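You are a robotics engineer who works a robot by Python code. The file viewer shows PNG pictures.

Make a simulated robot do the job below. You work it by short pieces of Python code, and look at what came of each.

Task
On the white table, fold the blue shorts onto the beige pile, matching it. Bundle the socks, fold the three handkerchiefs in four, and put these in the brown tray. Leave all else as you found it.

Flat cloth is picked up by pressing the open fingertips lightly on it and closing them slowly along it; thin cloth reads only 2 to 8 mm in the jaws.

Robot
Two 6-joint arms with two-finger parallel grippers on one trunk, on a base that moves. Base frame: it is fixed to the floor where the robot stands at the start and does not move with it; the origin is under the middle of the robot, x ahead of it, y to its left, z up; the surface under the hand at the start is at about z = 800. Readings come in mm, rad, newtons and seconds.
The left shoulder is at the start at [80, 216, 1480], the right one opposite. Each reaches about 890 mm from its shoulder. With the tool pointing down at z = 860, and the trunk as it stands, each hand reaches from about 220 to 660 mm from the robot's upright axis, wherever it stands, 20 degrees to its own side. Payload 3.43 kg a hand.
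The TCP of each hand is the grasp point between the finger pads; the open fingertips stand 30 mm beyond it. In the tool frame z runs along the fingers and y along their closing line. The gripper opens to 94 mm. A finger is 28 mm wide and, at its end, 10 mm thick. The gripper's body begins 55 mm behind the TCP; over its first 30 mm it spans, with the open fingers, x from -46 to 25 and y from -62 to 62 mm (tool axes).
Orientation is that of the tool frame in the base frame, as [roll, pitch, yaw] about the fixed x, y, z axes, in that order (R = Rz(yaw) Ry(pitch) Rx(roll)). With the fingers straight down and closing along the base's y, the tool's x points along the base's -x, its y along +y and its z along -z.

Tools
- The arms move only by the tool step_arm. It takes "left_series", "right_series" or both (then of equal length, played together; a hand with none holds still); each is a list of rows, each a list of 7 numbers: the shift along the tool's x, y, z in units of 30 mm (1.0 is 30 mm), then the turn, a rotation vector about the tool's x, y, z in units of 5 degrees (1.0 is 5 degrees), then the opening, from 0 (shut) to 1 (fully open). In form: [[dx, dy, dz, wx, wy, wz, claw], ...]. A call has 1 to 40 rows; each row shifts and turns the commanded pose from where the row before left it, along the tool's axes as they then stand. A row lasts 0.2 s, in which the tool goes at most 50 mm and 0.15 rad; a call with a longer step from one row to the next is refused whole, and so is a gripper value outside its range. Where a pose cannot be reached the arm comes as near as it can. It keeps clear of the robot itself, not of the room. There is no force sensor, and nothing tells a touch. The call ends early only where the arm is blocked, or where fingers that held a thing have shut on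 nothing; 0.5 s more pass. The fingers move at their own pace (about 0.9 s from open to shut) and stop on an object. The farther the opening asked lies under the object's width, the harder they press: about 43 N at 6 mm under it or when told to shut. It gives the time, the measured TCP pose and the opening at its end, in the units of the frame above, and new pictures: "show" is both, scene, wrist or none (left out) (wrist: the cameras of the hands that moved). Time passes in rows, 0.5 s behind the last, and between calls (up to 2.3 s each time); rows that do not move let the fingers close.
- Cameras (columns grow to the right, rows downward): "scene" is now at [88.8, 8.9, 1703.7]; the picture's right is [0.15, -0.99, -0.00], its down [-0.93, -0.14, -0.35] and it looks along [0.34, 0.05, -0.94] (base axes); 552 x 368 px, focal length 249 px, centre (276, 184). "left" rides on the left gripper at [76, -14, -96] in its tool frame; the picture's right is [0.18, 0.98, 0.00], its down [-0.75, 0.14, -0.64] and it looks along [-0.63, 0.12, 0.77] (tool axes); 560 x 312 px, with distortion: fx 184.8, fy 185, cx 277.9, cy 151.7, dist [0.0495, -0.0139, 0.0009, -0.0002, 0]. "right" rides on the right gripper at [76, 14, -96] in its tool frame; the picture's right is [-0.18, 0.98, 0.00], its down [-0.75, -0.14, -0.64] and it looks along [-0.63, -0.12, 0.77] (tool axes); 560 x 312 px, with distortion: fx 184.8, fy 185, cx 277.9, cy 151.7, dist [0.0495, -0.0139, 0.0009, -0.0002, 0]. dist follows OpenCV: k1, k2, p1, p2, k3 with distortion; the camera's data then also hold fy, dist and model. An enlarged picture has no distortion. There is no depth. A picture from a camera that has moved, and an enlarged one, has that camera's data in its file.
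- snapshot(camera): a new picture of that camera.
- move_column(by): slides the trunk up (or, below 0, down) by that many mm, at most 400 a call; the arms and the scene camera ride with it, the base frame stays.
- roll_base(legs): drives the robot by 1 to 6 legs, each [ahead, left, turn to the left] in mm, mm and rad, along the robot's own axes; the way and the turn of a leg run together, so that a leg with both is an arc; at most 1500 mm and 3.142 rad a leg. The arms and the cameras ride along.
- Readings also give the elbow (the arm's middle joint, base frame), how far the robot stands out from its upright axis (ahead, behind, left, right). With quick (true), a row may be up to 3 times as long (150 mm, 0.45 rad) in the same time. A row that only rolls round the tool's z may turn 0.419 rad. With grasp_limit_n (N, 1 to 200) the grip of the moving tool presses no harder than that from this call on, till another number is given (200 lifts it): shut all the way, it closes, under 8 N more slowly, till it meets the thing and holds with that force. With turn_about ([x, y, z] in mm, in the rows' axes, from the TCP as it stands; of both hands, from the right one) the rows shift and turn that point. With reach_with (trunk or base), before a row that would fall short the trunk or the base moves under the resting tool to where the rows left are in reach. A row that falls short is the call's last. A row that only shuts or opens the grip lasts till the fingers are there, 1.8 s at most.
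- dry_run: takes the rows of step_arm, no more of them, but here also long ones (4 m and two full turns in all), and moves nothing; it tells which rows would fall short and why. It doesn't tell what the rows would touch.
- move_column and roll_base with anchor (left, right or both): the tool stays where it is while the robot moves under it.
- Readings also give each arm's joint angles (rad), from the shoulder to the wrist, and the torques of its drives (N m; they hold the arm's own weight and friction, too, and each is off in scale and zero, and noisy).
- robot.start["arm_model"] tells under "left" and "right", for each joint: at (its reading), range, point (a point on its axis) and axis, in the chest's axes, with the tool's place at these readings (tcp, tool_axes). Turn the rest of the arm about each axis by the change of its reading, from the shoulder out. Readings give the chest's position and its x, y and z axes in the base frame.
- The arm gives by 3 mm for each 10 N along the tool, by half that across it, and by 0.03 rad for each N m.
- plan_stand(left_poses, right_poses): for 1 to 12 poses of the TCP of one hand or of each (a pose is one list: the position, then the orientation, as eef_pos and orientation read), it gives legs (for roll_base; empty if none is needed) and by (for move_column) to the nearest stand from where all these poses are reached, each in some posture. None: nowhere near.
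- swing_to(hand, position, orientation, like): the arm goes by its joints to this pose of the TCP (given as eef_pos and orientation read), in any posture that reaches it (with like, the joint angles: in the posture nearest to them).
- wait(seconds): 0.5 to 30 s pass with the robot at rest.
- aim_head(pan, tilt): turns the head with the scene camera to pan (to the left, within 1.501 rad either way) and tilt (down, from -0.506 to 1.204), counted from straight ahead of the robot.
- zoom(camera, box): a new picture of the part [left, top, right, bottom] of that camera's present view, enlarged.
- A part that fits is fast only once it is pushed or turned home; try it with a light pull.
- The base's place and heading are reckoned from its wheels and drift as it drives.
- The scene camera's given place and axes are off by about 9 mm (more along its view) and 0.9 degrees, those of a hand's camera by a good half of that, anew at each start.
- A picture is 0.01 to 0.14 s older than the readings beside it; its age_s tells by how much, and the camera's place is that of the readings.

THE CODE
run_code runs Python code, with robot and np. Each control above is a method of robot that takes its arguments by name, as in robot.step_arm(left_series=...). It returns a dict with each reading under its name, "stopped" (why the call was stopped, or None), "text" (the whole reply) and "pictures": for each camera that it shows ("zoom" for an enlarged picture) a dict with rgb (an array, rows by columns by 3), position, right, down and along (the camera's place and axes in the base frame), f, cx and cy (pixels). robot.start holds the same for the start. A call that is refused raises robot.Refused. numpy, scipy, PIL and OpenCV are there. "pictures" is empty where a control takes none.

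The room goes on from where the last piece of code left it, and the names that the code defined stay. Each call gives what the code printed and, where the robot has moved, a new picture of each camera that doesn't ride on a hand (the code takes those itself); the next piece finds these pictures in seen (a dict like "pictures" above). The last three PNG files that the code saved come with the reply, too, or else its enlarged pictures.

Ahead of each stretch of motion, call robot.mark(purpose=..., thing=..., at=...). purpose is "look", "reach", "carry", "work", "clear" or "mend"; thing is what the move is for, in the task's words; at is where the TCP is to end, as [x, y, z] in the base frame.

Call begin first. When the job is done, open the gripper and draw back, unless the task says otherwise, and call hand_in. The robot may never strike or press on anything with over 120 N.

Request:
begin()

```text
The code runs in /workdir/runs/start0.
clock: 0.0
left_eef_pos: [460.2, 34.1, 966.3]
left_orientation: [3.142, 0.002, -3.14]
left_width: 94.0
left_joint angles: [-0.445, 0.187, 0.0, 1.627, 0.0, -1.812, 0.447]
left_joint torques: [0.03, 10.88, 1.28, 6.13, 0.02, -0.05, 0.02]
left_elbow: [174.0, 170.9, 1131.0]
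right_eef_pos: [451.1, -291.4, 1013.0]
right_orientation: [3.142, 0.002, -3.14]
right_width: 94.0
right_joint angles: [0.201, 0.099, 0.0, 1.888, 0.0, -1.986, -0.202]
right_joint torques: [-0.03, 10.14, -0.46, 6.34, 0.0, 0.01, -0.19]
right_elbow: [151.0, -230.0, 1123.0]
trunk travel left (down, up): [-812.0, 28.0]
robot x, y, heading: [0.3, 2.9, 0.002]
stands out: [510.0, 330.0, 310.0, 350.0]
chest position: [0.3, -0.1, 1480.2]
chest axes: [[1.0, 0.0, -0.0002], [0.0, 1.0, 0.0], [0.0002, 0.0, 1.0]]
head pan, tilt: [0.154, 1.215]
at 0 s; pictures: scene
```

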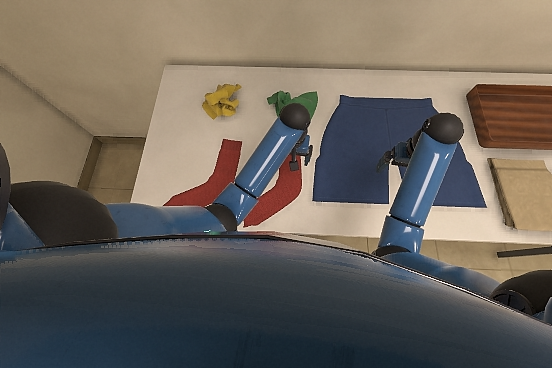

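```python
import numpy as np, cv2
from PIL import Image
print(robot.start.keys())
print(robot.start['text'])
print({k:v for k,v in robot.start['pictures']['scene'].items() if k!='rgb'})
print(robot.start['arm_model'])
def save(p,name,s=1):
    im=Image.fromarray(np.asarray(p['rgb']).astype(np.uint8))
    if s!=1: im=im.resize((int(im.width*s),int(im.height*s)),Image.LANCZOS)
    im.save(name)
r=robot.snapshot(camera='left'); save(r['pictures']['left'],'l.png',2); print(r['text'])
r=robot.snapshot(camera='right'); save(r['pictures']['right'],'r.png',2)
r=robot.zoom(camera='scene',box=[130,40,552,280]); print(r['text']); z=r['pictures']['zoom']; print(z['rgb'].shape); save(z,'z.png')
```

```text
dict_keys(['stopped', 'text', 'clock', 'left_eef_pos', 'left_orientation', 'left_width', 'left_joint angles', 'left_joint torques', 'left_elbow', 'right_eef_pos', 'right_orientation', 'right_width', 'right_joint angles', 'right_joint torques', 'right_elbow', 'trunk travel left (down, up)', 'robot x, y, heading', 'stands out', 'chest position', 'chest axes', 'head pan, tilt', 'pictures', 'arm_model'])
clock: 0.0
left_eef_pos: [460.2, 34.1, 966.3]
left_orientation: [3.142, 0.002, -3.14]
left_width: 94.0
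left_joint angles: [-0.445, 0.187, 0.0, 1.627, 0.0, -1.812, 0.447]
left_joint torques: [0.03, 10.88, 1.28, 6.13, 0.02, -0.05, 0.02]
left_elbow: [174.0, 170.9, 1131.0]
right_eef_pos: [451.1, -291.4, 1013.0]
right_orientation: [3.142, 0.002, -3.14]
right_width: 94.0
right_joint angles: [0.201, 0.099, 0.0, 1.888, 0.0, -1.986, -0.202]
right_joint torques: [-0.03, 10.14, -0.46, 6.34, 0.0, 0.01, -0.19]
right_elbow: [151.0, -230.0, 1123.0]
trunk travel left (down, up): [-812.0, 28.0]
robot x, y, heading: [0.3, 2.9, 0.002]
stands out: [510.0, 330.0, 310.0, 350.0]
chest position: [0.3, -0.1, 1480.2]
chest axes: [[1.0, 0.0, -0.0002], [0.0, 1.0, 0.0], [0.0002, 0.0, 1.0]]
head pan, tilt: [0.154, 1.215]
{'position': array([  88.8,    8.9, 1703.7]), 'right': array([ 1.524e-01, -9.883e-01, -1.000e-04]), 'down': array([-0.9266, -0.1429, -0.3478]), 'along': array([ 0.3437,  0.0531, -0.9376]), 'f': 248.8, 'cx': 276.0, 'cy': 184.0, 'age_s': 0.079}
{'left': {'at': [-0.44576, 0.18692, 0.0, 1.62647, -0.00017, -1.81235, 0.4468], 'range': [[-1.8675, 1.8675], [-1.15192, 2.16421], [0.0, 0.0], [0.03491, 2.56563], [-2.86234, 2.86234], [-2.00713, 2.00713], [-3.00197, 3.00197]], 'point': [[79.7, 215.7, 102.1], [79.7, 215.7, 0.2], [98.0, 207.0, -106.6], [173.4, 171.0, -349.0], [270.4, 124.6, -360.5], [459.5, 34.3, -308.6], [459.6, 34.2, -378.6]], 'axis': [[-0.0002, 0.0, 1.0], [-0.4311, -0.9023, 0.0], [0.0, 0.0, 0.0], [-0.4311, -0.9023, 0.0], [-0.8758, 0.4184, -0.2405], [-0.4311, -0.9023, -0.0002], [-0.0013, 0.0005, 1.0]], 'slides': [False, False, False, False, False, False, False], 'tcp': [459.8, 34.2, -513.6], 'tool_axes': [[-1.0, -0.0011, -0.0013], [-0.0011, 1.0, -0.0005], [0.0013, -0.0005, -1.0]]}, 'right': {'at': [0.20124, 0.09983, 0.0, 1.88792, -0.00052, -1.98636, -0.20263], 'range': [[-1.8675, 1.8675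], [-1.15192, 2.16421], [0.0, 0.0], [0.03491, 2.56563], [-2.86234, 2.86234], [-2.00713, 2.00713], [-3.00197, 3.00197]], 'point': [[79.7, -215.6, 102.1], [79.7, -215.6, 0.2], [90.3, -217.7, -107.9], [151.3, -230.2, -356.7], [257.0, -251.7, -349.3], [450.4, -291.2, -261.8], [450.5, -291.2, -331.8]], 'axis': [[0.0002, 0.0, -1.0], [-0.1998, -0.9798, 0.0], [0.0, 0.0, 0.0], [-0.1998, -0.9798, 0.0], [0.8958, -0.1827, 0.4052], [-0.2, -0.9798, 0.0005], [0.0015, -0.0008, -1.0]], 'slides': [False, False, False, False, False, False, False], 'tcp': [450.7, -291.3, -466.8], 'tool_axes': [[-1.0, -0.0012, -0.0015], [-0.0012, 1.0, -0.0008], [0.0015, -0.0008, -1.0]]}}
taken
1.31 times; it has an f, cx and cy of its own
(368, 552, 3)
at 0 s; pictures: l.png, r.png, z.png
```

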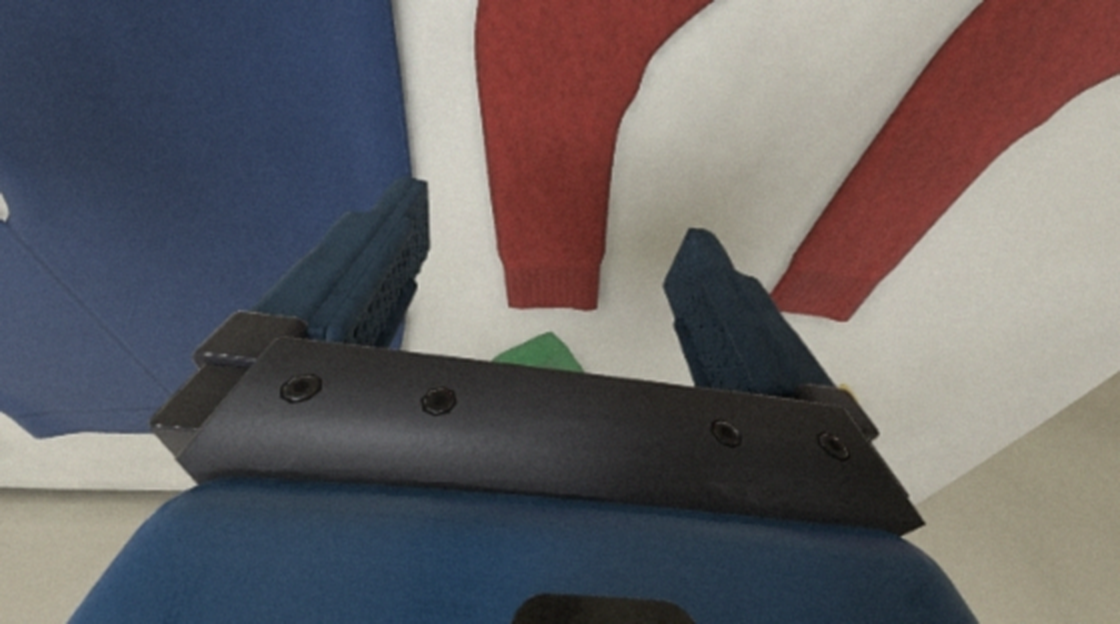

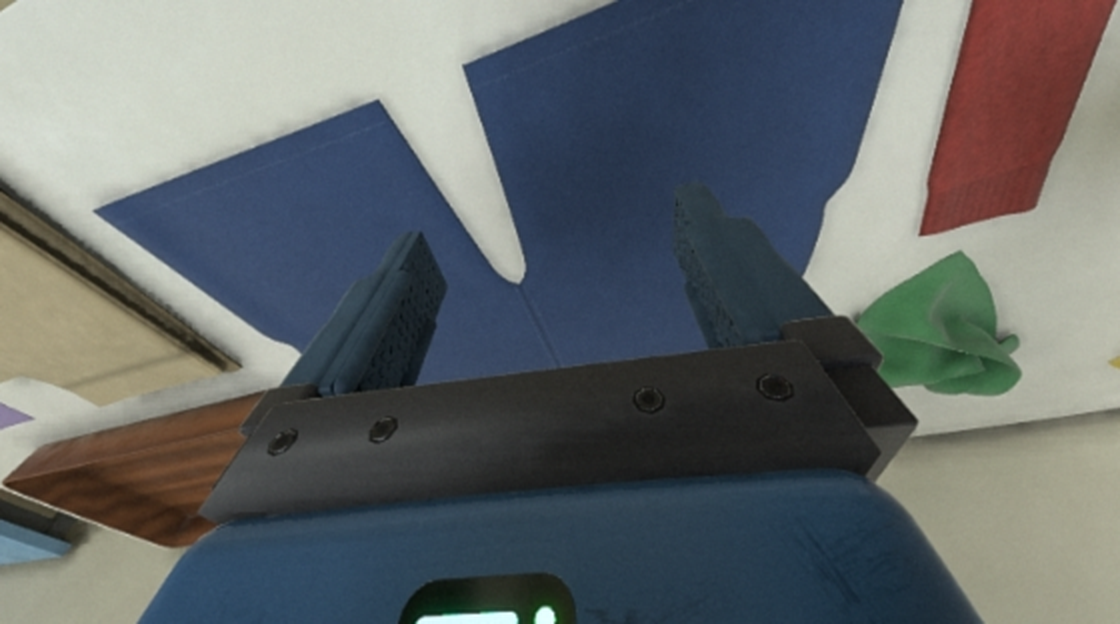

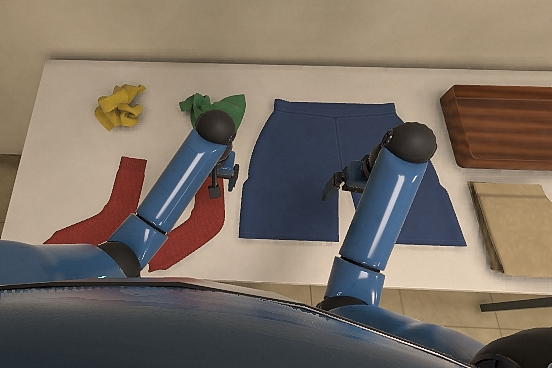

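```python
P0=robot.start['pictures']['scene']
robot.mark(purpose='look',thing='beige pile, brown tray and third handkerchief',at=[451,-291,1013])
r=robot.aim_head(pan=-0.85,tilt=0.95); print(r['text'])
P1=r['pictures']['scene']; save(P1,'s.png',2)
print({k:v for k,v in P1.items() if k!='rgb'})
```

```text
clock: 1.7
left_eef_pos: [460.2, 34.0, 966.3]
left_orientation: [3.142, 0.002, -3.14]
left_width: 94.0
left_joint angles: [-0.445, 0.187, 0.0, 1.627, 0.0, -1.812, 0.447]
left_joint torques: [0.49, 11.22, 1.18, 6.12, -0.04, 0.03, 0.03]
left_elbow: [174.0, 170.9, 1131.0]
right_eef_pos: [451.1, -291.5, 1013.0]
right_orientation: [3.142, 0.002, -3.14]
right_width: 94.0
right_joint angles: [0.201, 0.099, 0.0, 1.888, 0.0, -1.986, -0.202]
right_joint torques: [-0.27, 9.92, -0.31, 6.29, -0.01, -0.03, -0.17]
right_elbow: [151.0, -230.0, 1123.0]
trunk travel left (down, up): [-812.0, 28.0]
robot x, y, heading: [0.3, 2.9, 0.002]
stands out: [510.0, 330.0, 310.0, 350.0]
chest position: [0.3, -0.1, 1480.2]
chest axes: [[1.0, 0.0, -0.0002], [0.0, 1.0, 0.0001], [0.0002, -0.0001, 1.0]]
head pan, tilt: [-0.848, 0.949]
{'position': array([  83.3,  -60.4, 1722.4]), 'right': array([-7.505e-01, -6.609e-01,  1.000e-04]), 'down': array([-0.5372,  0.6099, -0.5826]), 'along': array([ 0.385 , -0.4373, -0.8127]), 'f': 248.8, 'cx': 276.0, 'cy': 184.0, 'age_s': 0.089}
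at 2 s; pictures: scene, s.png
```

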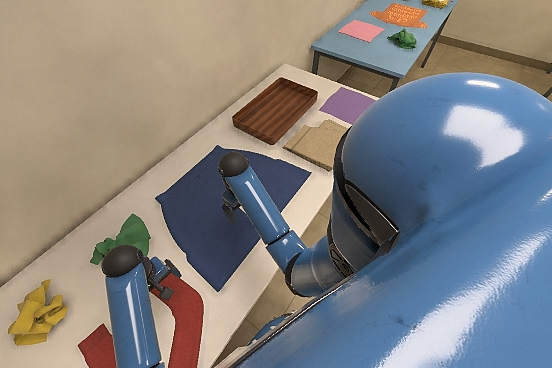

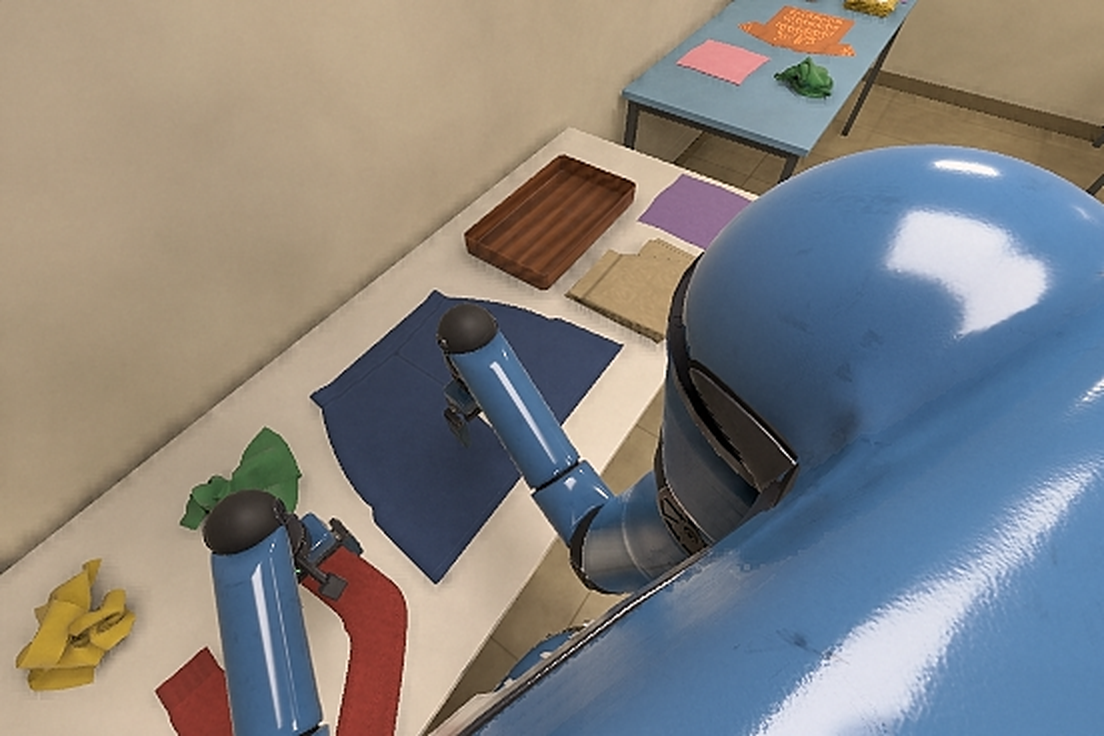

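```python
def ray(p,u,v):
    x=(u-p['cx'])/p['f']; y=(v-p['cy'])/p.get('fy',p['f'])
    if 'dist' in p and p['dist'] is not None:
        K=np.array([[p['f'],0,p['cx']],[0,p.get('fy',p['f']),p['cy']],[0,0,1]])
        x,y=cv2.undistortPoints(np.array([[[u,v]]],float),K,np.array(p['dist'],float))[0,0]
    return np.array(p['along'])+x*np.array(p['right'])+y*np.array(p['down'])
def px2w(p,u,v,z=800):
    d=ray(p,u,v); o=np.array(p['position']); return o+d*(z-o[2])/d[2]
def w2px(p,X):
    d=np.asarray(X,float)-np.array(p['position'])
    zz=d@np.array(p['along']); x=d@np.array(p['right'])/zz; y=d@np.array(p['down'])/zz
    if 'dist' in p and p['dist'] is not None:
        k1,k2,p1,p2,k3=p['dist']; r2=x*x+y*y; g=1+k1*r2+k2*r2*r2+k3*r2**3
        x,y=x*g+2*p1*x*y+p2*(r2+2*x*x), y*g+p1*(r2+2*y*y)+2*p2*x*y
    return np.stack([p['cx']+p['f']*x,p['cy']+p.get('fy',p['f'])*y],-1)
def ortho(p,x0,x1,y0,y1,z=800,s=1.0,name=None,grid=50):
    # image: up=+x, right=-y
    xs=np.arange(x1,x0,-1/s); ys=np.arange(y1,y0,-1/s)
    X,Y=np.meshgrid(xs,ys,indexing='ij')
    W=np.stack([X,Y,np.full_like(X,z)],-1)
    uv=w2px(p,W).astype(np.float32)
    behind=((W-np.array(p['position']))@np.array(p['along']))<=1
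    im=cv2.remap(np.ascontiguousarray(p['rgb']).astype(np.uint8),uv[...,0],uv[...,1],cv2.INTER_CUBIC)
    im[behind]=0
    raw=im.copy()
    if grid:
        ov=im.copy()
        for gx in np.arange(np.ceil(x0/grid)*grid,x1,grid):
            rr=int(round((x1-gx)*s)); cv2.line(ov,(0,rr),(im.shape[1],rr),(0,255,255),1)
        for gy in np.arange(np.ceil(y0/grid)*grid,y1,grid):
            cc=int(round((y1-gy)*s)); cv2.line(ov,(cc,0),(cc,im.shape[0]),(0,255,255),1)
        im=cv2.addWeighted(ov,0.3,im,0.7,0)
        for gx in np.arange(np.ceil(x0/grid)*grid,x1,grid):
            rr=int(round((x1-gx)*s)); cv2.putText(im,str(int(gx)),(2,rr-2),cv2.FONT_HERSHEY_SIMPLEX,0.4,(255,0,0),1)
        for gy in np.arange(np.ceil(y0/grid)*grid,y1,grid*(1 if s*grid>45 else 2)):
            cc=int(round((y1-gy)*s)); cv2.putText(im,str(int(gy)),(cc+2,12),cv2.FONT_HERSHEY_SIMPLEX,0.4,(255,0,0),1)
    if name: Image.fromarray(im).save(name)
    return raw
ortho(P0,100,900,-1200,700,s=0.7,name='o0.png')
r=robot.zoom(camera='scene',box=[225,60,405,180]); Z=r['pictures']['zoom']; save(Z,'z.png',2)
ortho(Z,100,900,-1500,-450,s=1.0,name='o1.png')
```

```text
at 2 s; pictures: o0.png, z.png, o1.png
```

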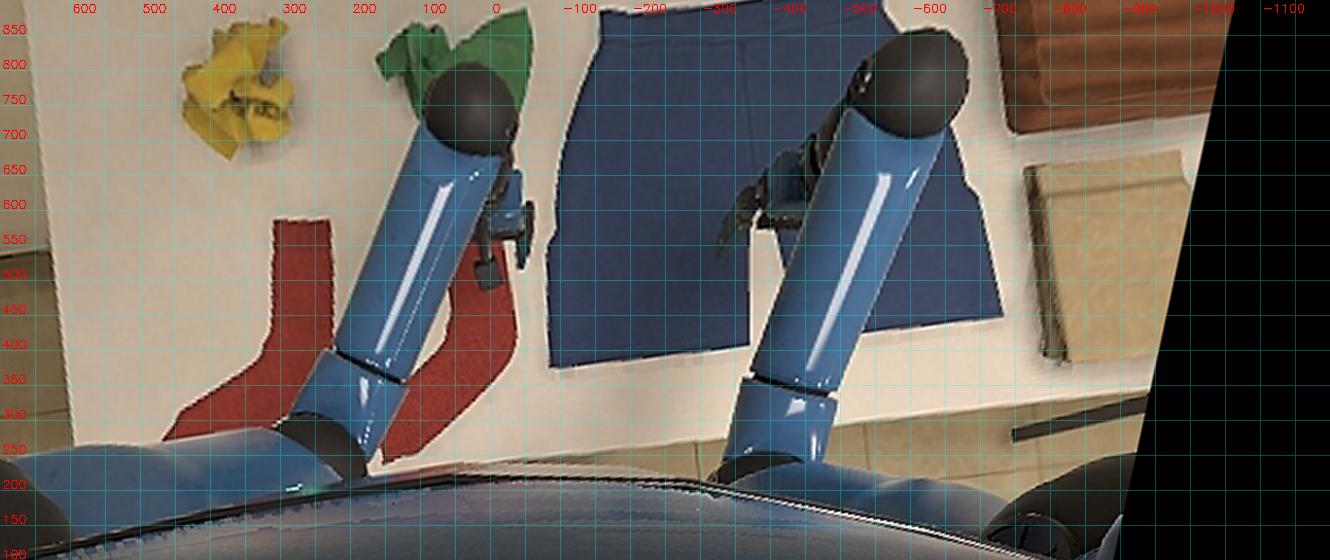

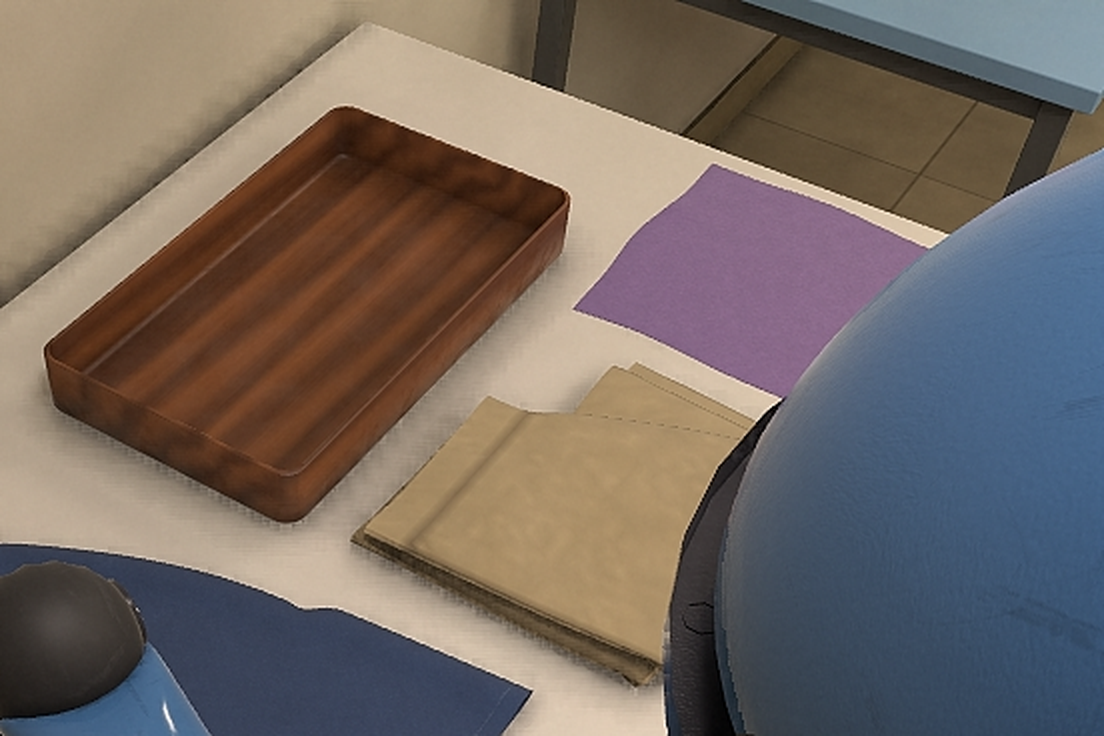

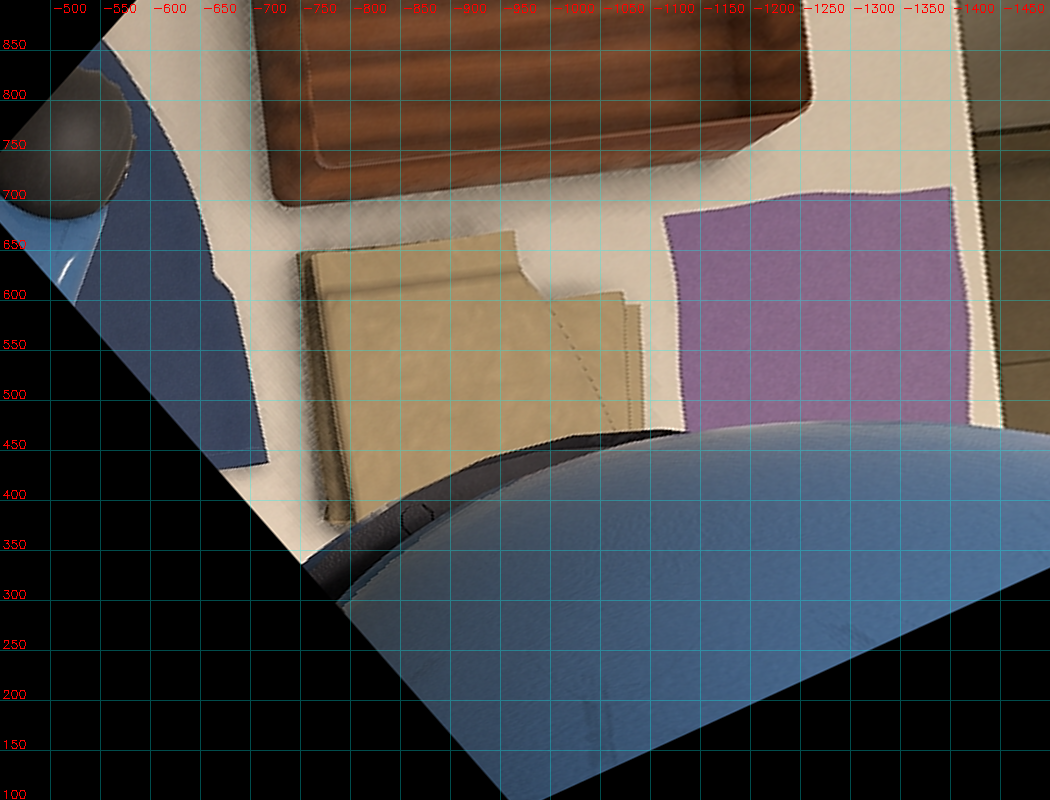

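```python
from scipy.spatial.transform import Rotation as Rot, Slerp
from scipy.optimize import least_squares
PL0=robot.snapshot(camera='left')['pictures']['left']; PR0=robot.snapshot(camera='right')['pictures']['right']
print({k:v for k,v in PL0.items() if k!='rgb'})
ortho(PL0,250,1000,-500,500,s=1.0,name='a.png')
ortho(PR0,250,1000,-900,200,s=1.0,name='b.png')
r=robot.zoom(camera='scene',box=[275,110,365,170]); Z2=r['pictures']['zoom']; save(Z2,'z.png',2)
```

```text
{'position': array([ 384.2,   19.6, 1063. ]), 'right': array([-1.868e-01,  9.824e-01,  9.000e-04]), 'down': array([0.7522, 0.1425, 0.6433]), 'along': array([ 0.6319,  0.1208, -0.7656]), 'f': 184.8, 'cx': 277.9, 'cy': 151.7, 'fy': 185.0, 'dist': array([ 0.0495, -0.0139,  0.0009, -0.0002,  0.    ]), 'model': 'radial', 'age_s': 0.073}
at 2 s; pictures: a.png, b.png, z.png
```

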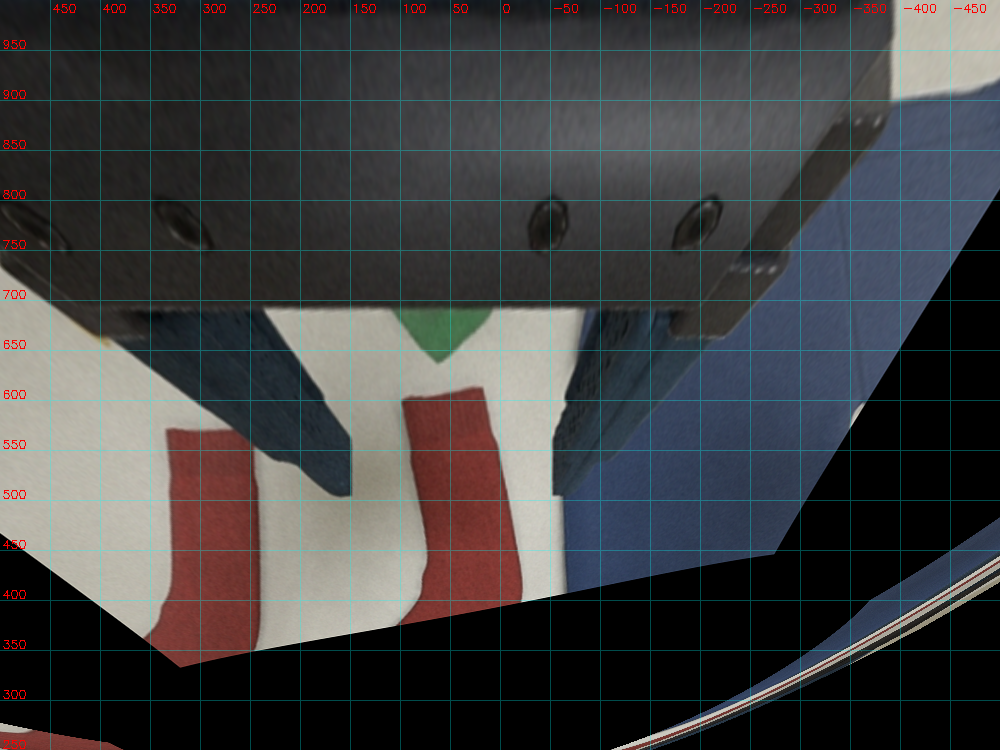

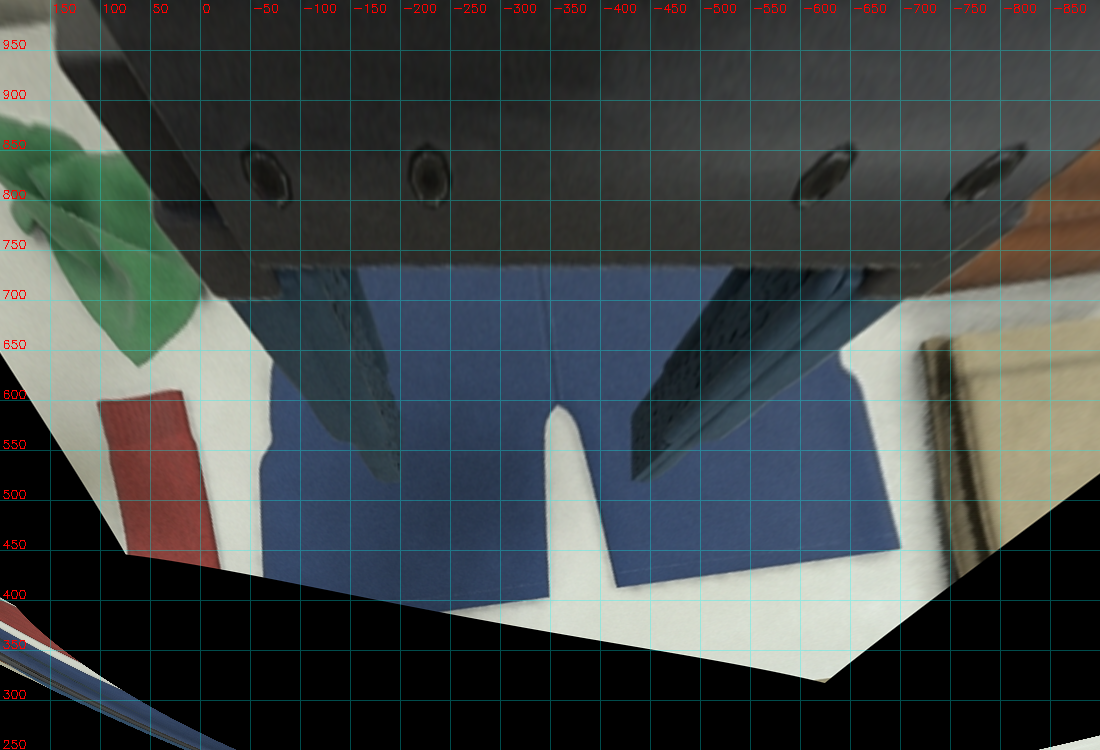

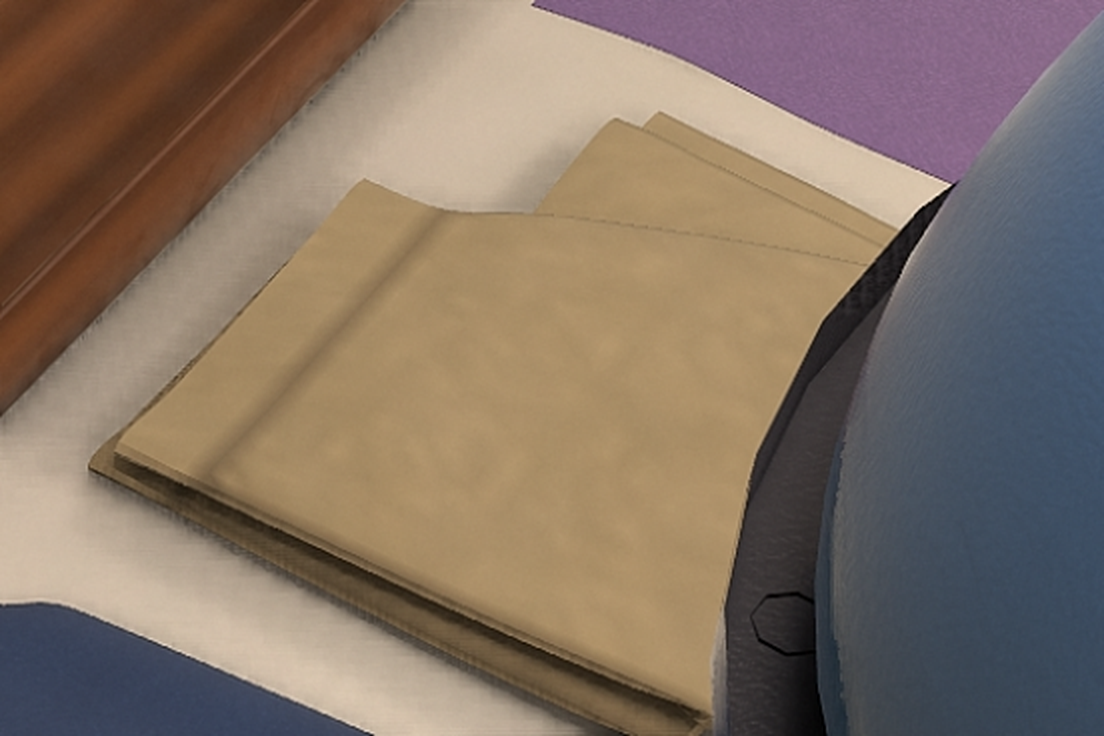

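```python
AM=robot.start['arm_model']
JI=[0,1,3,4,5,6]
def fk(side,q,full=False):
    m=AM[side]; R=np.eye(3); t=np.zeros(3); pts=[]
    for i in range(7):
        p=np.array(m['point'][i]); pts.append(R@p+t)
        if i==2: continue
        a=np.array(m['axis'][i]); a=a/np.linalg.norm(a)
        Ri=Rot.from_rotvec(a*(q[i]-m['at'][i])).as_matrix()
        t=R@(p-Ri@p)+t; R=R@Ri
    pos=R@np.array(m['tcp'])+t; Rt=R@np.array(m['tool_axes']).T
    return (pos,Rt,pts) if full else (pos,Rt)
for s in ['left','right']:
    q=np.zeros(7); p,R,pts=fk(s,q,True); print(s,np.round(pts,1),p.round(1),R.round(3))
    q=np.array(robot.start[s+'_joint angles']); p,R,pts=fk(s,q,True); print(np.round(pts,1),p,R.round(3))
    print(np.linalg.norm(pts[3]-pts[1]),np.linalg.norm(pts[5]-pts[3]),np.linalg.norm(p-pts[5]))
# scene pixel features
r=robot.zoom(camera='scene',box=[140,130,330,300]); Z3=r['pictures']['zoom']; save(Z3,'z.png',2)
save(P0,'p0.png',3)
```

```text
left [[ 7.970e+01  2.157e+02  1.021e+02]
 [ 7.970e+01  2.157e+02  2.000e-01]
 [ 7.980e+01  2.157e+02 -1.085e+02]
 [ 1.168e+02  2.157e+02 -3.622e+02]
 [ 7.980e+01  2.157e+02 -4.638e+02]
 [ 7.990e+01  2.157e+02 -6.797e+02]
 [ 7.990e+01  2.156e+02 -7.497e+02]] [  80.   215.7 -884.7] [[-1. -0.  0.]
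 [-0.  1. -0.]
 [-0. -0. -1.]]
[[ 7.970e+01  2.157e+02  1.021e+02]
 [ 7.970e+01  2.157e+02  2.000e-01]
 [ 9.800e+01  2.070e+02 -1.066e+02]
 [ 1.735e+02  1.711e+02 -3.490e+02]
 [ 2.705e+02  1.247e+02 -3.604e+02]
 [ 4.596e+02  3.460e+01 -3.084e+02]
 [ 4.598e+02  3.440e+01 -3.784e+02]] [ 460.10380731   34.37218993 -513.39786826] [[-1.    -0.002  0.002]
 [-0.002  1.    -0.001]
 [-0.002 -0.001 -1.   ]]
364.30539386619023 319.64395888304927 205.00024390014812
right [[ 7.970e+01 -2.156e+02  1.021e+02]
 [ 7.970e+01 -2.156e+02  2.000e-01]
 [ 7.970e+01 -2.155e+02 -1.084e+02]
 [ 1.168e+02 -2.156e+02 -3.622e+02]
 [ 7.990e+01 -2.156e+02 -4.638e+02]
 [ 8.000e+01 -2.156e+02 -6.797e+02]
 [ 8.000e+01 -2.156e+02 -7.497e+02]] [  80.  -215.6 -884.7] [[-1. -0.  0.]
 [-0.  1. -0.]
 [-0.  0. -1.]]
[[ 7.970e+01 -2.156e+02  1.021e+02]
 [ 7.970e+01 -2.156e+02  2.000e-01]
 [ 9.020e+01 -2.177e+02 -1.079e+02]
 [ 1.510e+02 -2.301e+02 -3.568e+02]
 [ 2.567e+02 -2.516e+02 -3.494e+02]
 [ 4.502e+02 -2.911e+02 -2.621e+02]
 [ 4.503e+02 -2.910e+02 -3.321e+02]] [ 450.43866107 -291.05453814 -467.08962144] [[-1.    -0.001  0.001]
 [-0.001  1.    -0.   ]
 [-0.001 -0.    -1.   ]]
364.30389786550455 319.66830011299845 205.00024390260072
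at 2 s; pictures: z.png, p0.png
```

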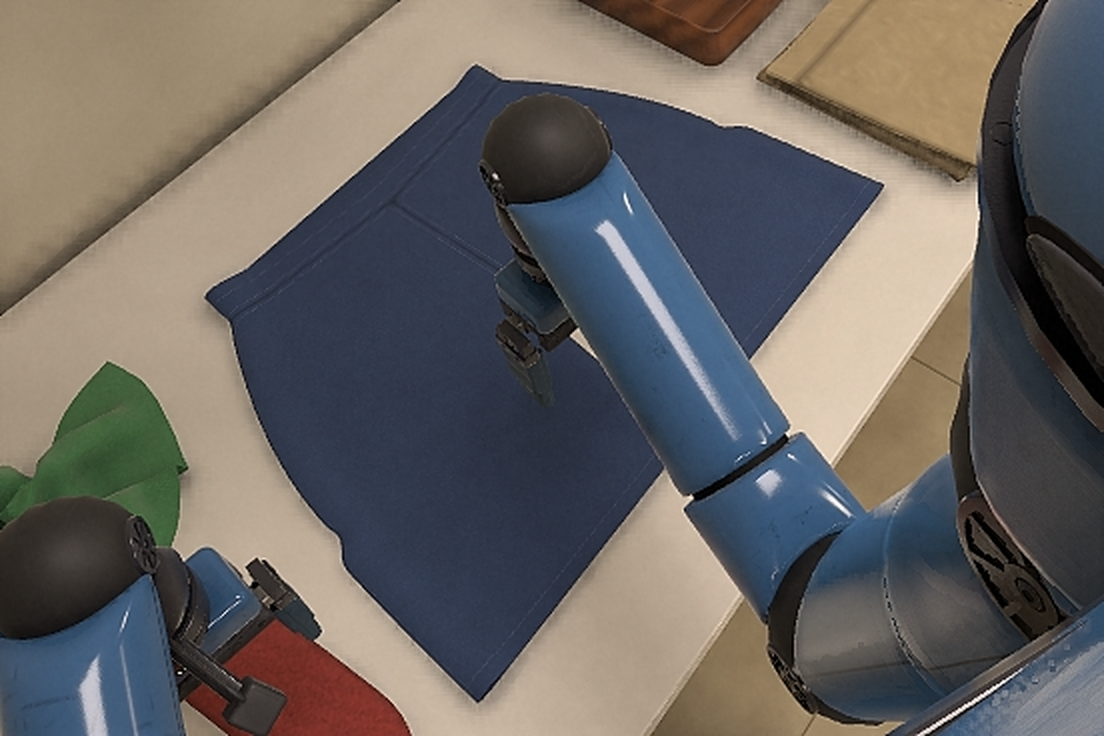

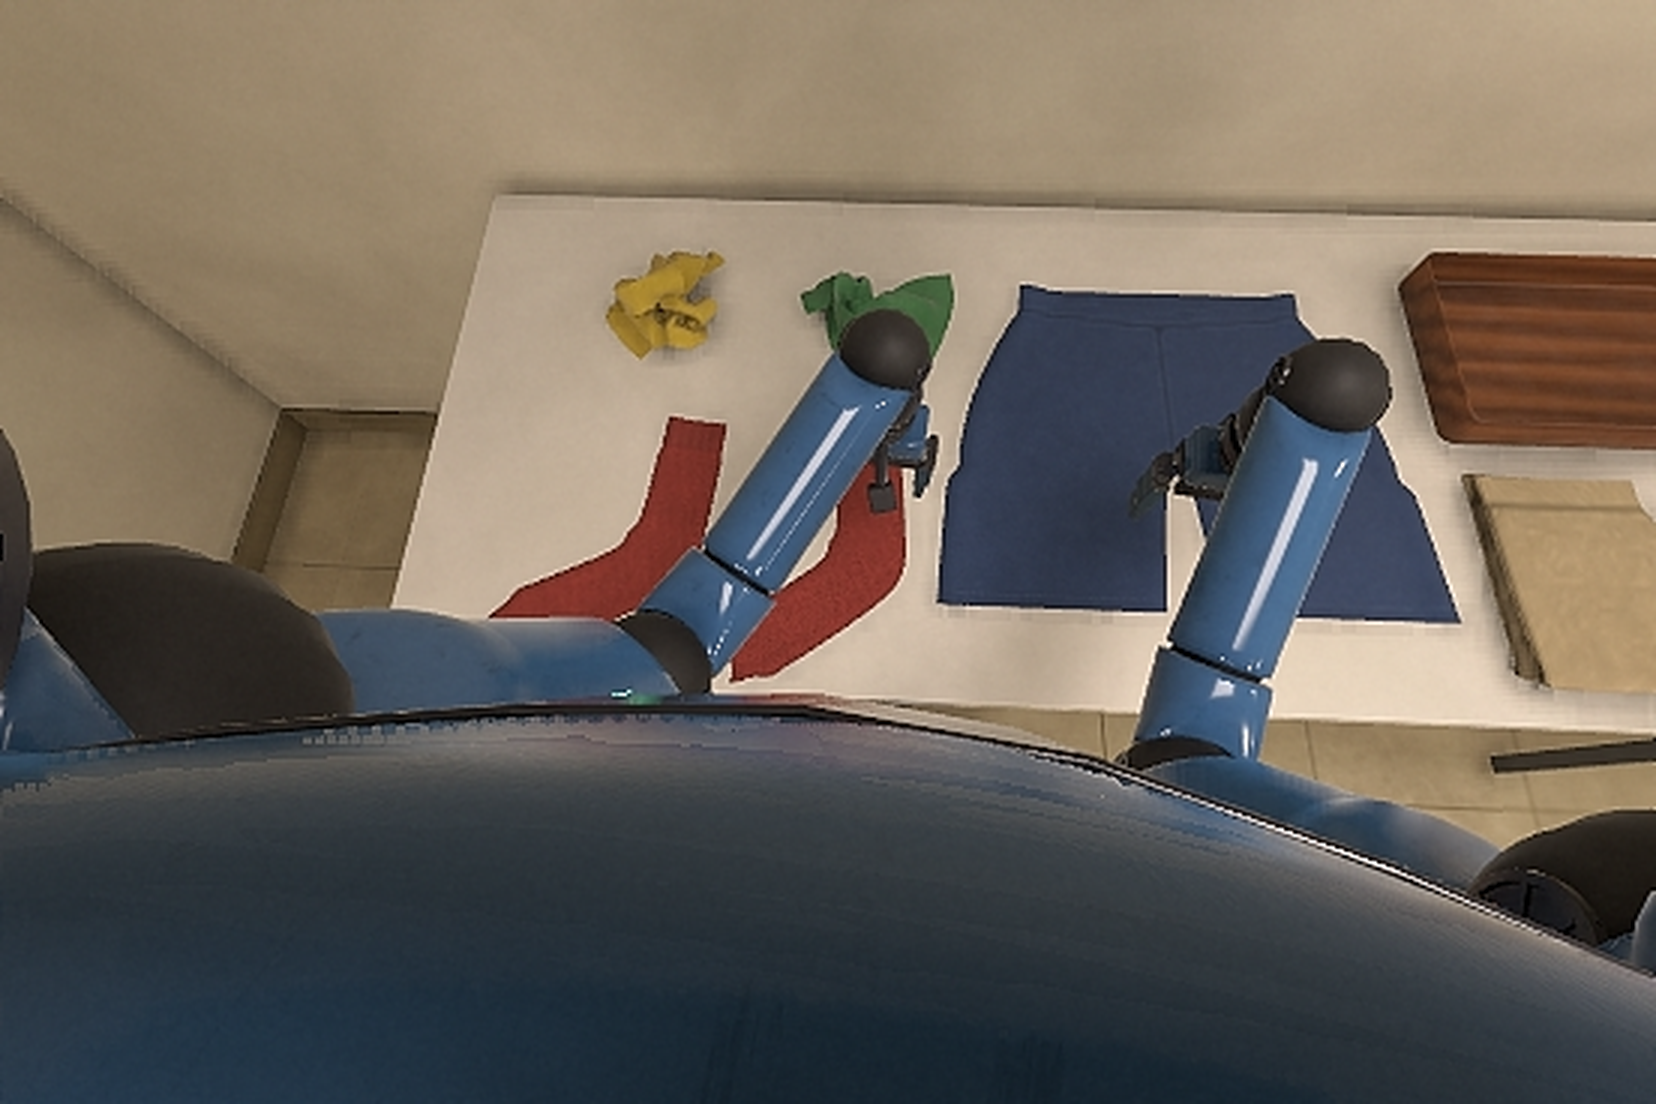

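```python
def corr(p,c):
    q=dict(p); A=np.stack([p['right'],p['down'],p['along']],1).astype(float)
    U,_,Vt=np.linalg.svd(A); A=U@Vt
    q['position']=np.array(p['position'])+A@c[:3]
    A2=A@Rot.from_rotvec(c[3:6]).as_matrix()
    q['right'],q['down'],q['along']=A2.T
    return q
OBS=[]
def add(p,cam,s,d):
    for k,uv in d.items(): OBS.append((p,cam,k,np.array(uv)/s))
add(P0,'scene',3,dict(wL=(1021,285),wR=(1295,295),hL=(939,603),hiL=(1166,611),hR=(1461,623),nL=(948,487),s1L=(670,417),s1R=(726,424),tFL=(497,196),gt=(950,275),pc=(1462,477)))
add(Z3,'scene',2,dict(wL=(205,297),wR=(476,64),hL=(478,701),hR=(884,185),nL=(344,565),gt=(108,361),pc=(757,78)))
add(PL0,'left',2,dict(s2R=(509,306),s2L=(597,310),gn=(552,332),cr=(8,220),wR=(36,438),s1L=(847,321)))
add(PR0,'right',2,dict(hiL=(464,65),hiR=(379,99),hR=(95,210),cr=(519,284),s2R=(920,236),s2L=(1036,208),gn=(961,251),nL=(853,175),pc=(241,371)))
names=sorted({o[2] for o in OBS}); cams=['scene','left','right']
def res(x):
    C={c:x[6*i:6*i+6] for i,c in enumerate(cams)}; zt=x[18]; X=x[19:].reshape(-1,2); out=[]
    for p,cam,k,uv in OBS:
        w=np.r_[X[names.index(k)],zt+(6 if k=='pc' else 0)]
        out+=list((w2px(corr(p,C[cam]),w)-uv)/(0.7 if p['f']<400 else 1.2))
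    out+=list(C['scene']/np.r_[6,6,10,[0.011]*3])+list(C['left']/np.r_[3,3,5,[0.006]*3])+list(C['right']/np.r_[3,3,5,[0.006]*3])+[(zt-802)/6]
    return np.array(out)
x0=np.r_[np.zeros(18),802,np.ravel([px2w(*[(o[0],*o[3]) for o in OBS if o[2]==n][0])[:2] for n in names])]
sol=least_squares(res,x0,x_scale=np.r_[np.tile([1,1,1,.002,.002,.002],3),np.ones(len(x0)-18)])
x=sol.x; CAL={c:x[6*i:6*i+6] for i,c in enumerate(cams)}
print({c:v.round(4) for c,v in CAL.items()},x[18]); PT={n:x[19:].reshape(-1,2)[i] for i,n in enumerate(names)}
for n in names: print(n,PT[n].round(1))
print(np.round(res(x),1))
for u,v in [(870,703),(1100,712),(1350,721),(1650,733)]: print('edge',px2w(corr(P0,CAL['scene']),u/3,v/3).round(0))
for u,v in [(497,196),(1000,205),(1650,219),(392,608)]: print('far',px2w(corr(P0,CAL['scene']),u/3,v/3).round(0))
```

```text
{'scene': array([-2.2817,  1.6985,  8.8622, -0.    , -0.0171, -0.0162]), 'left': array([-3.7352e+00,  1.4065e+00,  1.7419e+00,  6.8000e-03,  2.0000e-03,
       -1.0000e-04]), 'right': array([ 1.3662e+00,  8.2120e-01,  9.3040e-01, -1.0000e-03, -5.2000e-03,
       -1.1000e-03])} 803.3915241417761
cr [ 595.1 -355.4]
gn [634.3  59.2]
gt [872.5 -24. ]
hL [370.9 -68.6]
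hR [ 453.  -697.2]
hiL [ 405.2 -346.6]
hiR [ 414.1 -414.8]
nL [537.2 -60.6]
pc [ 657.6 -718.2]
s1L [568.7 326.4]
s1R [573.8 247.2]
s2L [597.6  97.5]
s2R [609.3  15.5]
tFL [909.1 688.5]
wL [ 869.6 -127.4]
wR [ 920.2 -521. ]
[-0.4  0.7  0.3 -0.  -0.3 -0.   0.3  1.2 -0.6  0.2 -0.1 -2.2 -0.6  0.8
  0.   0.   0.   0.   0.   0.3  0.1 -1.  -0.2 -0.6  0.6 -0.7  0.2 -0.2
  0.2  0.6  0.8  0.9 -0.2 -0.1 -0.5  0.2 -0.3  0.2  1.1 -0.5 -1.   0.
 -0.6  0.6  0.7 -0.8 -0.3  0.3  0.3  0.3  0.  -0.  -0.3  0.7  0.7 -0.5
  0.2 -0.1 -0.8  0.1  0.8  0.3 -0.2 -0.3 -0.5 -0.7 -0.4  0.3  0.9 -0.
 -1.6 -1.5 -1.2  0.5  0.3  1.1  0.3 -0.   0.5  0.3  0.2 -0.2 -0.9 -0.2
  0.2]
edge [235.  -4. 800.]
edge [ 271. -273.  800.]
edge [ 311. -561.  800.]
edge [ 356. -900.  800.]
far [912. 691. 800.]
far [1022.  -84.  800.]
far [ 1154. -1052.   800.]
far [249. 603. 800.]
at 2 s; pictures: none, as the robot has not moved
```

```python
TH=0.134; O=np.array([235.,-4.]); EU=np.array([np.cos(TH),np.sin(TH)]); EV=np.array([-np.sin(TH),np.cos(TH)])
RT=Rot.from_euler('z',TH).as_matrix(); OT=np.r_[O,0]
def t2b(p): return RT@np.asarray(p,float)+OT
def b2t(p): return RT.T@(np.asarray(p,float)-OT)
for n in names: print(n,b2t(np.r_[PT[n],0])[:2].round(0),end='; ')
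print('leg foot',b2t(px2w(corr(P0,CAL['scene']),1495/3,765/3,0)))
def Rx(a): c,s=np.cos(a),np.sin(a); return np.array([[1,0,0],[0,c,-s],[0,s,c]])
def Ry(a): c,s=np.cos(a),np.sin(a); return np.array([[c,0,s],[0,1,0],[-s,0,c]])
def Rz(a): c,s=np.cos(a),np.sin(a); return np.array([[c,-s,0],[s,c,0],[0,0,1]])
R0=np.diag([-1.,1,-1])
L1=np.hypot(37,362.4); A1=np.arctan2(37,362.4); L2=np.hypot(37,317.5); A2=np.arctan2(37,317.5)
LIM=np.array(AM['left']['range'])
def ik(side,p,R,flip=False):
    # p,R in chest frame -> q, elbow, wrist, reach margin
    s=1 if side=='left' else -1; sh=np.array([79.7,215.7*s,0.2]); W=p-205*R[:,2]; d=W-sh
    yaw=np.arctan2(d[1],d[0]); r=np.hypot(d[0],d[1]); D=np.hypot(r,d[2]); m=L1+L2-D
    c=np.clip((D*D-L1*L1-L2*L2)/(2*L1*L2),-1,1); e=np.arccos(c)
    a=np.arctan2(r,-d[2])-np.arctan2(L2*np.sin(e),L1+L2*np.cos(e))
    q1=a-A1; q3=e+A1+A2
    Rf=Rz(yaw)@Ry(-(q1+q3)); M=Rf.T@R@R0
    b=np.arccos(np.clip(M[2,2],-1,1)); al=np.arctan2(M[1,2],M[0,2]); ga=np.arctan2(M[2,1],-M[2,0])
    if flip: b=-b; al=al-np.pi*np.sign(al); ga=ga-np.pi*np.sign(ga)
    q=np.array([s*yaw,q1,0,q3,s*al,-b,s*ga])
    E=sh+Rz(yaw)@np.array([L1*np.sin(a),0,-L1*np.cos(a)])
    return q,sh,E,W,m
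for s in ['left','right']:
    q=np.array(robot.start[s+'_joint angles']); p,R=fk(s,q); print(q,ik(s,p,R)[0].round(3))
def segd(a,b,c,d,n=8):
    t=np.linspace(0,1,n)[:,None]; P=a+(b-a)*t; v=d-c
    k=np.clip((P-c)@v/(v@v),0,1)[:,None]; return np.linalg.norm(P-(c+k*v),axis=1).min()
def caps(side,p,R):
    q,sh,E,W,m=ik(side,p,R); cam=p+R@np.array([76,-14 if side=='left' else 14,-96])
    return q,m,[(sh,E,60),(E,W,48),(W,p-60*R[:,2],48),(p-70*R[:,2]-50*R[:,1],p-70*R[:,2]+50*R[:,1],28),(p-130*R[:,2],cam,22)]
def evalpose(stand,PLR):
    # stand=(u,v,heading,shoulder z) in table frame ; PLR={'left':(p,R),..} in table frame
    Rb=Rz(stand[2]); ob=np.array([stand[0],stand[1],stand[3]]); out={}; C={}
    for s,(p,R) in PLR.items():
        q,m,c=caps(s,Rb.T@(p-ob),Rb.T@R); C[s]=c
        jm=np.minimum(q-LIM[:,0],LIM[:,1]-q)[JI].min()
        out[s]=(q,m,jm,c[0][1][2]+stand[3]-60-800)
    cl=min(segd(a,b,c,d)-r1-r2 for a,b,r1 in C['left'] for c,d,r2 in C['right']) if len(C)==2 else 999
    return out,cl
def tool(yaw=0,fwd=0,side=0):
    # table-frame tool rotation: yaw of the hand, fwd: tips point away (+u), side: tips point left (+v)  (deg)
    return Rx(np.radians(side))@Ry(-np.radians(fwd))@Rz(np.radians(yaw))@R0
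print(tool(0,30,0)[:,2],tool(0,0,30)[:,2])
```

```text
cr [ 310. -396.]; gn [404.   9.]; gt [ 629. -105.]; hL [126. -82.]; hR [ 123. -716.]; hiL [ 123. -362.]; hiR [ 123. -431.]; nL [292. -96.]; pc [ 323. -764.]; s1L [375. 283.]; s1R [369. 204.]; s2L [373.  52.]; s2R [374. -31.]; tFL [761. 596.]; wL [ 612. -207.]; wR [ 610. -604.]; leg foot [   45.79754578 -1388.92770627     0.        ]
[-0.445  0.187  0.     1.627  0.    -1.812  0.447] [-0.445  0.187  0.     1.627  0.    -1.812  0.447]
[ 0.201  0.099  0.     1.888  0.    -1.986 -0.202] [ 0.201  0.099  0.     1.888 -0.    -1.986 -0.202]
[ 0.5        0.        -0.8660254] [ 0.         0.5       -0.8660254]
at 2 s; pictures: none, as the robot has not moved
```

```python
from scipy.optimize import differential_evolution
import time
def foldposes(s,x,case,endtilt):
    fh,fw,sh0,sw0,fh1,fw1=x
    hh=240*(1-abs(1-2*s))**0.8; hw=160*(1-abs(1-2*s))**0.8
    ph=np.array([155,-400+298*(1-2*s),805+hh]); pw=np.array([575,-403+180*(1-2*s),805+hw])
    Rh=tool(0,fh+(fh1-fh)*s,endtilt*s); Rw=tool(0,fw+(fw1-fw)*s,endtilt*s)
    a=(ph-30*Rh[:,2],Rh); b=(pw-30*Rw[:,2],Rw)
    return {'left':a,'right':b} if case=='A' else {'left':b,'right':a}
def score(y,case,ss,endtilt,det=False):
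    st=(-225,y[0],y[1],y[2]); x=(y[3],y[4],0,0,y[5],y[6]); w=1e9
    for s in ss:
        o,cl=evalpose(st,foldposes(s,x,case,endtilt))
        mm=[cl]+[v for k in o for v in (o[k][1]*2,o[k][2]*300,o[k][3])]
        if det: print(s,np.round(mm))
        w=min(w,min(mm))
    return -w
t0=time.time()
for case,ss in [('A',[0,.25,.5,.75,1]),('B',[0,.25,.5,.75,1])]:
    r=differential_evolution(score,[(-900,100),(-0.9,0.9),(1150,1480),(-10,40),(0,40),(-10,45),(0,45)],args=(case,ss,20),maxiter=18,popsize=7,seed=1,polish=False)
    print(case,ss,r.x.round(2),-r.fun,time.time()-t0); score(r.x,case,ss,20,True)
```

```text
A [0, 0.25, 0.5, 0.75, 1] [-5.13960e+02  8.50000e-01  1.32074e+03  3.64800e+01  3.07700e+01
  4.22300e+01  1.59000e+00] 17.80391399762894 4.981634855270386
0 [261. 324. 235. 108.  18. 154. 244.]
0.25 [121. 573. 132. 104. 174. 160. 191.]
0.5 [ 21. 621.  40. 127. 250.  67. 197.]
0.75 [ 18. 398.  96. 127. 195.  82. 187.]
1 [163.  52.  26. 193.  61. 137. 213.]
B [0, 0.25, 0.5, 0.75, 1] [-3.25270e+02 -8.60000e-01  1.31487e+03  3.89500e+01  3.46000e+00
  3.56800e+01  4.08900e+01] -9.050425916062622 9.51982307434082
0 [144. 100. 126. 192.  95.  36. 172.]
0.25 [ -4. 223.  73. 175. 425. 110. 122.]
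0.5 [ -9. 266.  61. 185. 626.  37. 125.]
0.75 [ 87. 177. 154. 178. 558. 117. 101.]
1 [216.   7. 114. 243. 290. 190. 107.]
at 2 s; pictures: none, as the robot has not moved
```

```python
r=robot.zoom(camera='scene',box=[0,272,105,352]); save(r['pictures']['zoom'],'a.png',2)
r=robot.zoom(camera='scene',box=[80,205,185,275]); save(r['pictures']['zoom'],'b.png',2)
r=robot.zoom(camera='right',box=[140,10,290,100]); save(r['pictures']['zoom'],'c.png',2)
```

```text
at 2 s; pictures: a.png, b.png, c.png
```

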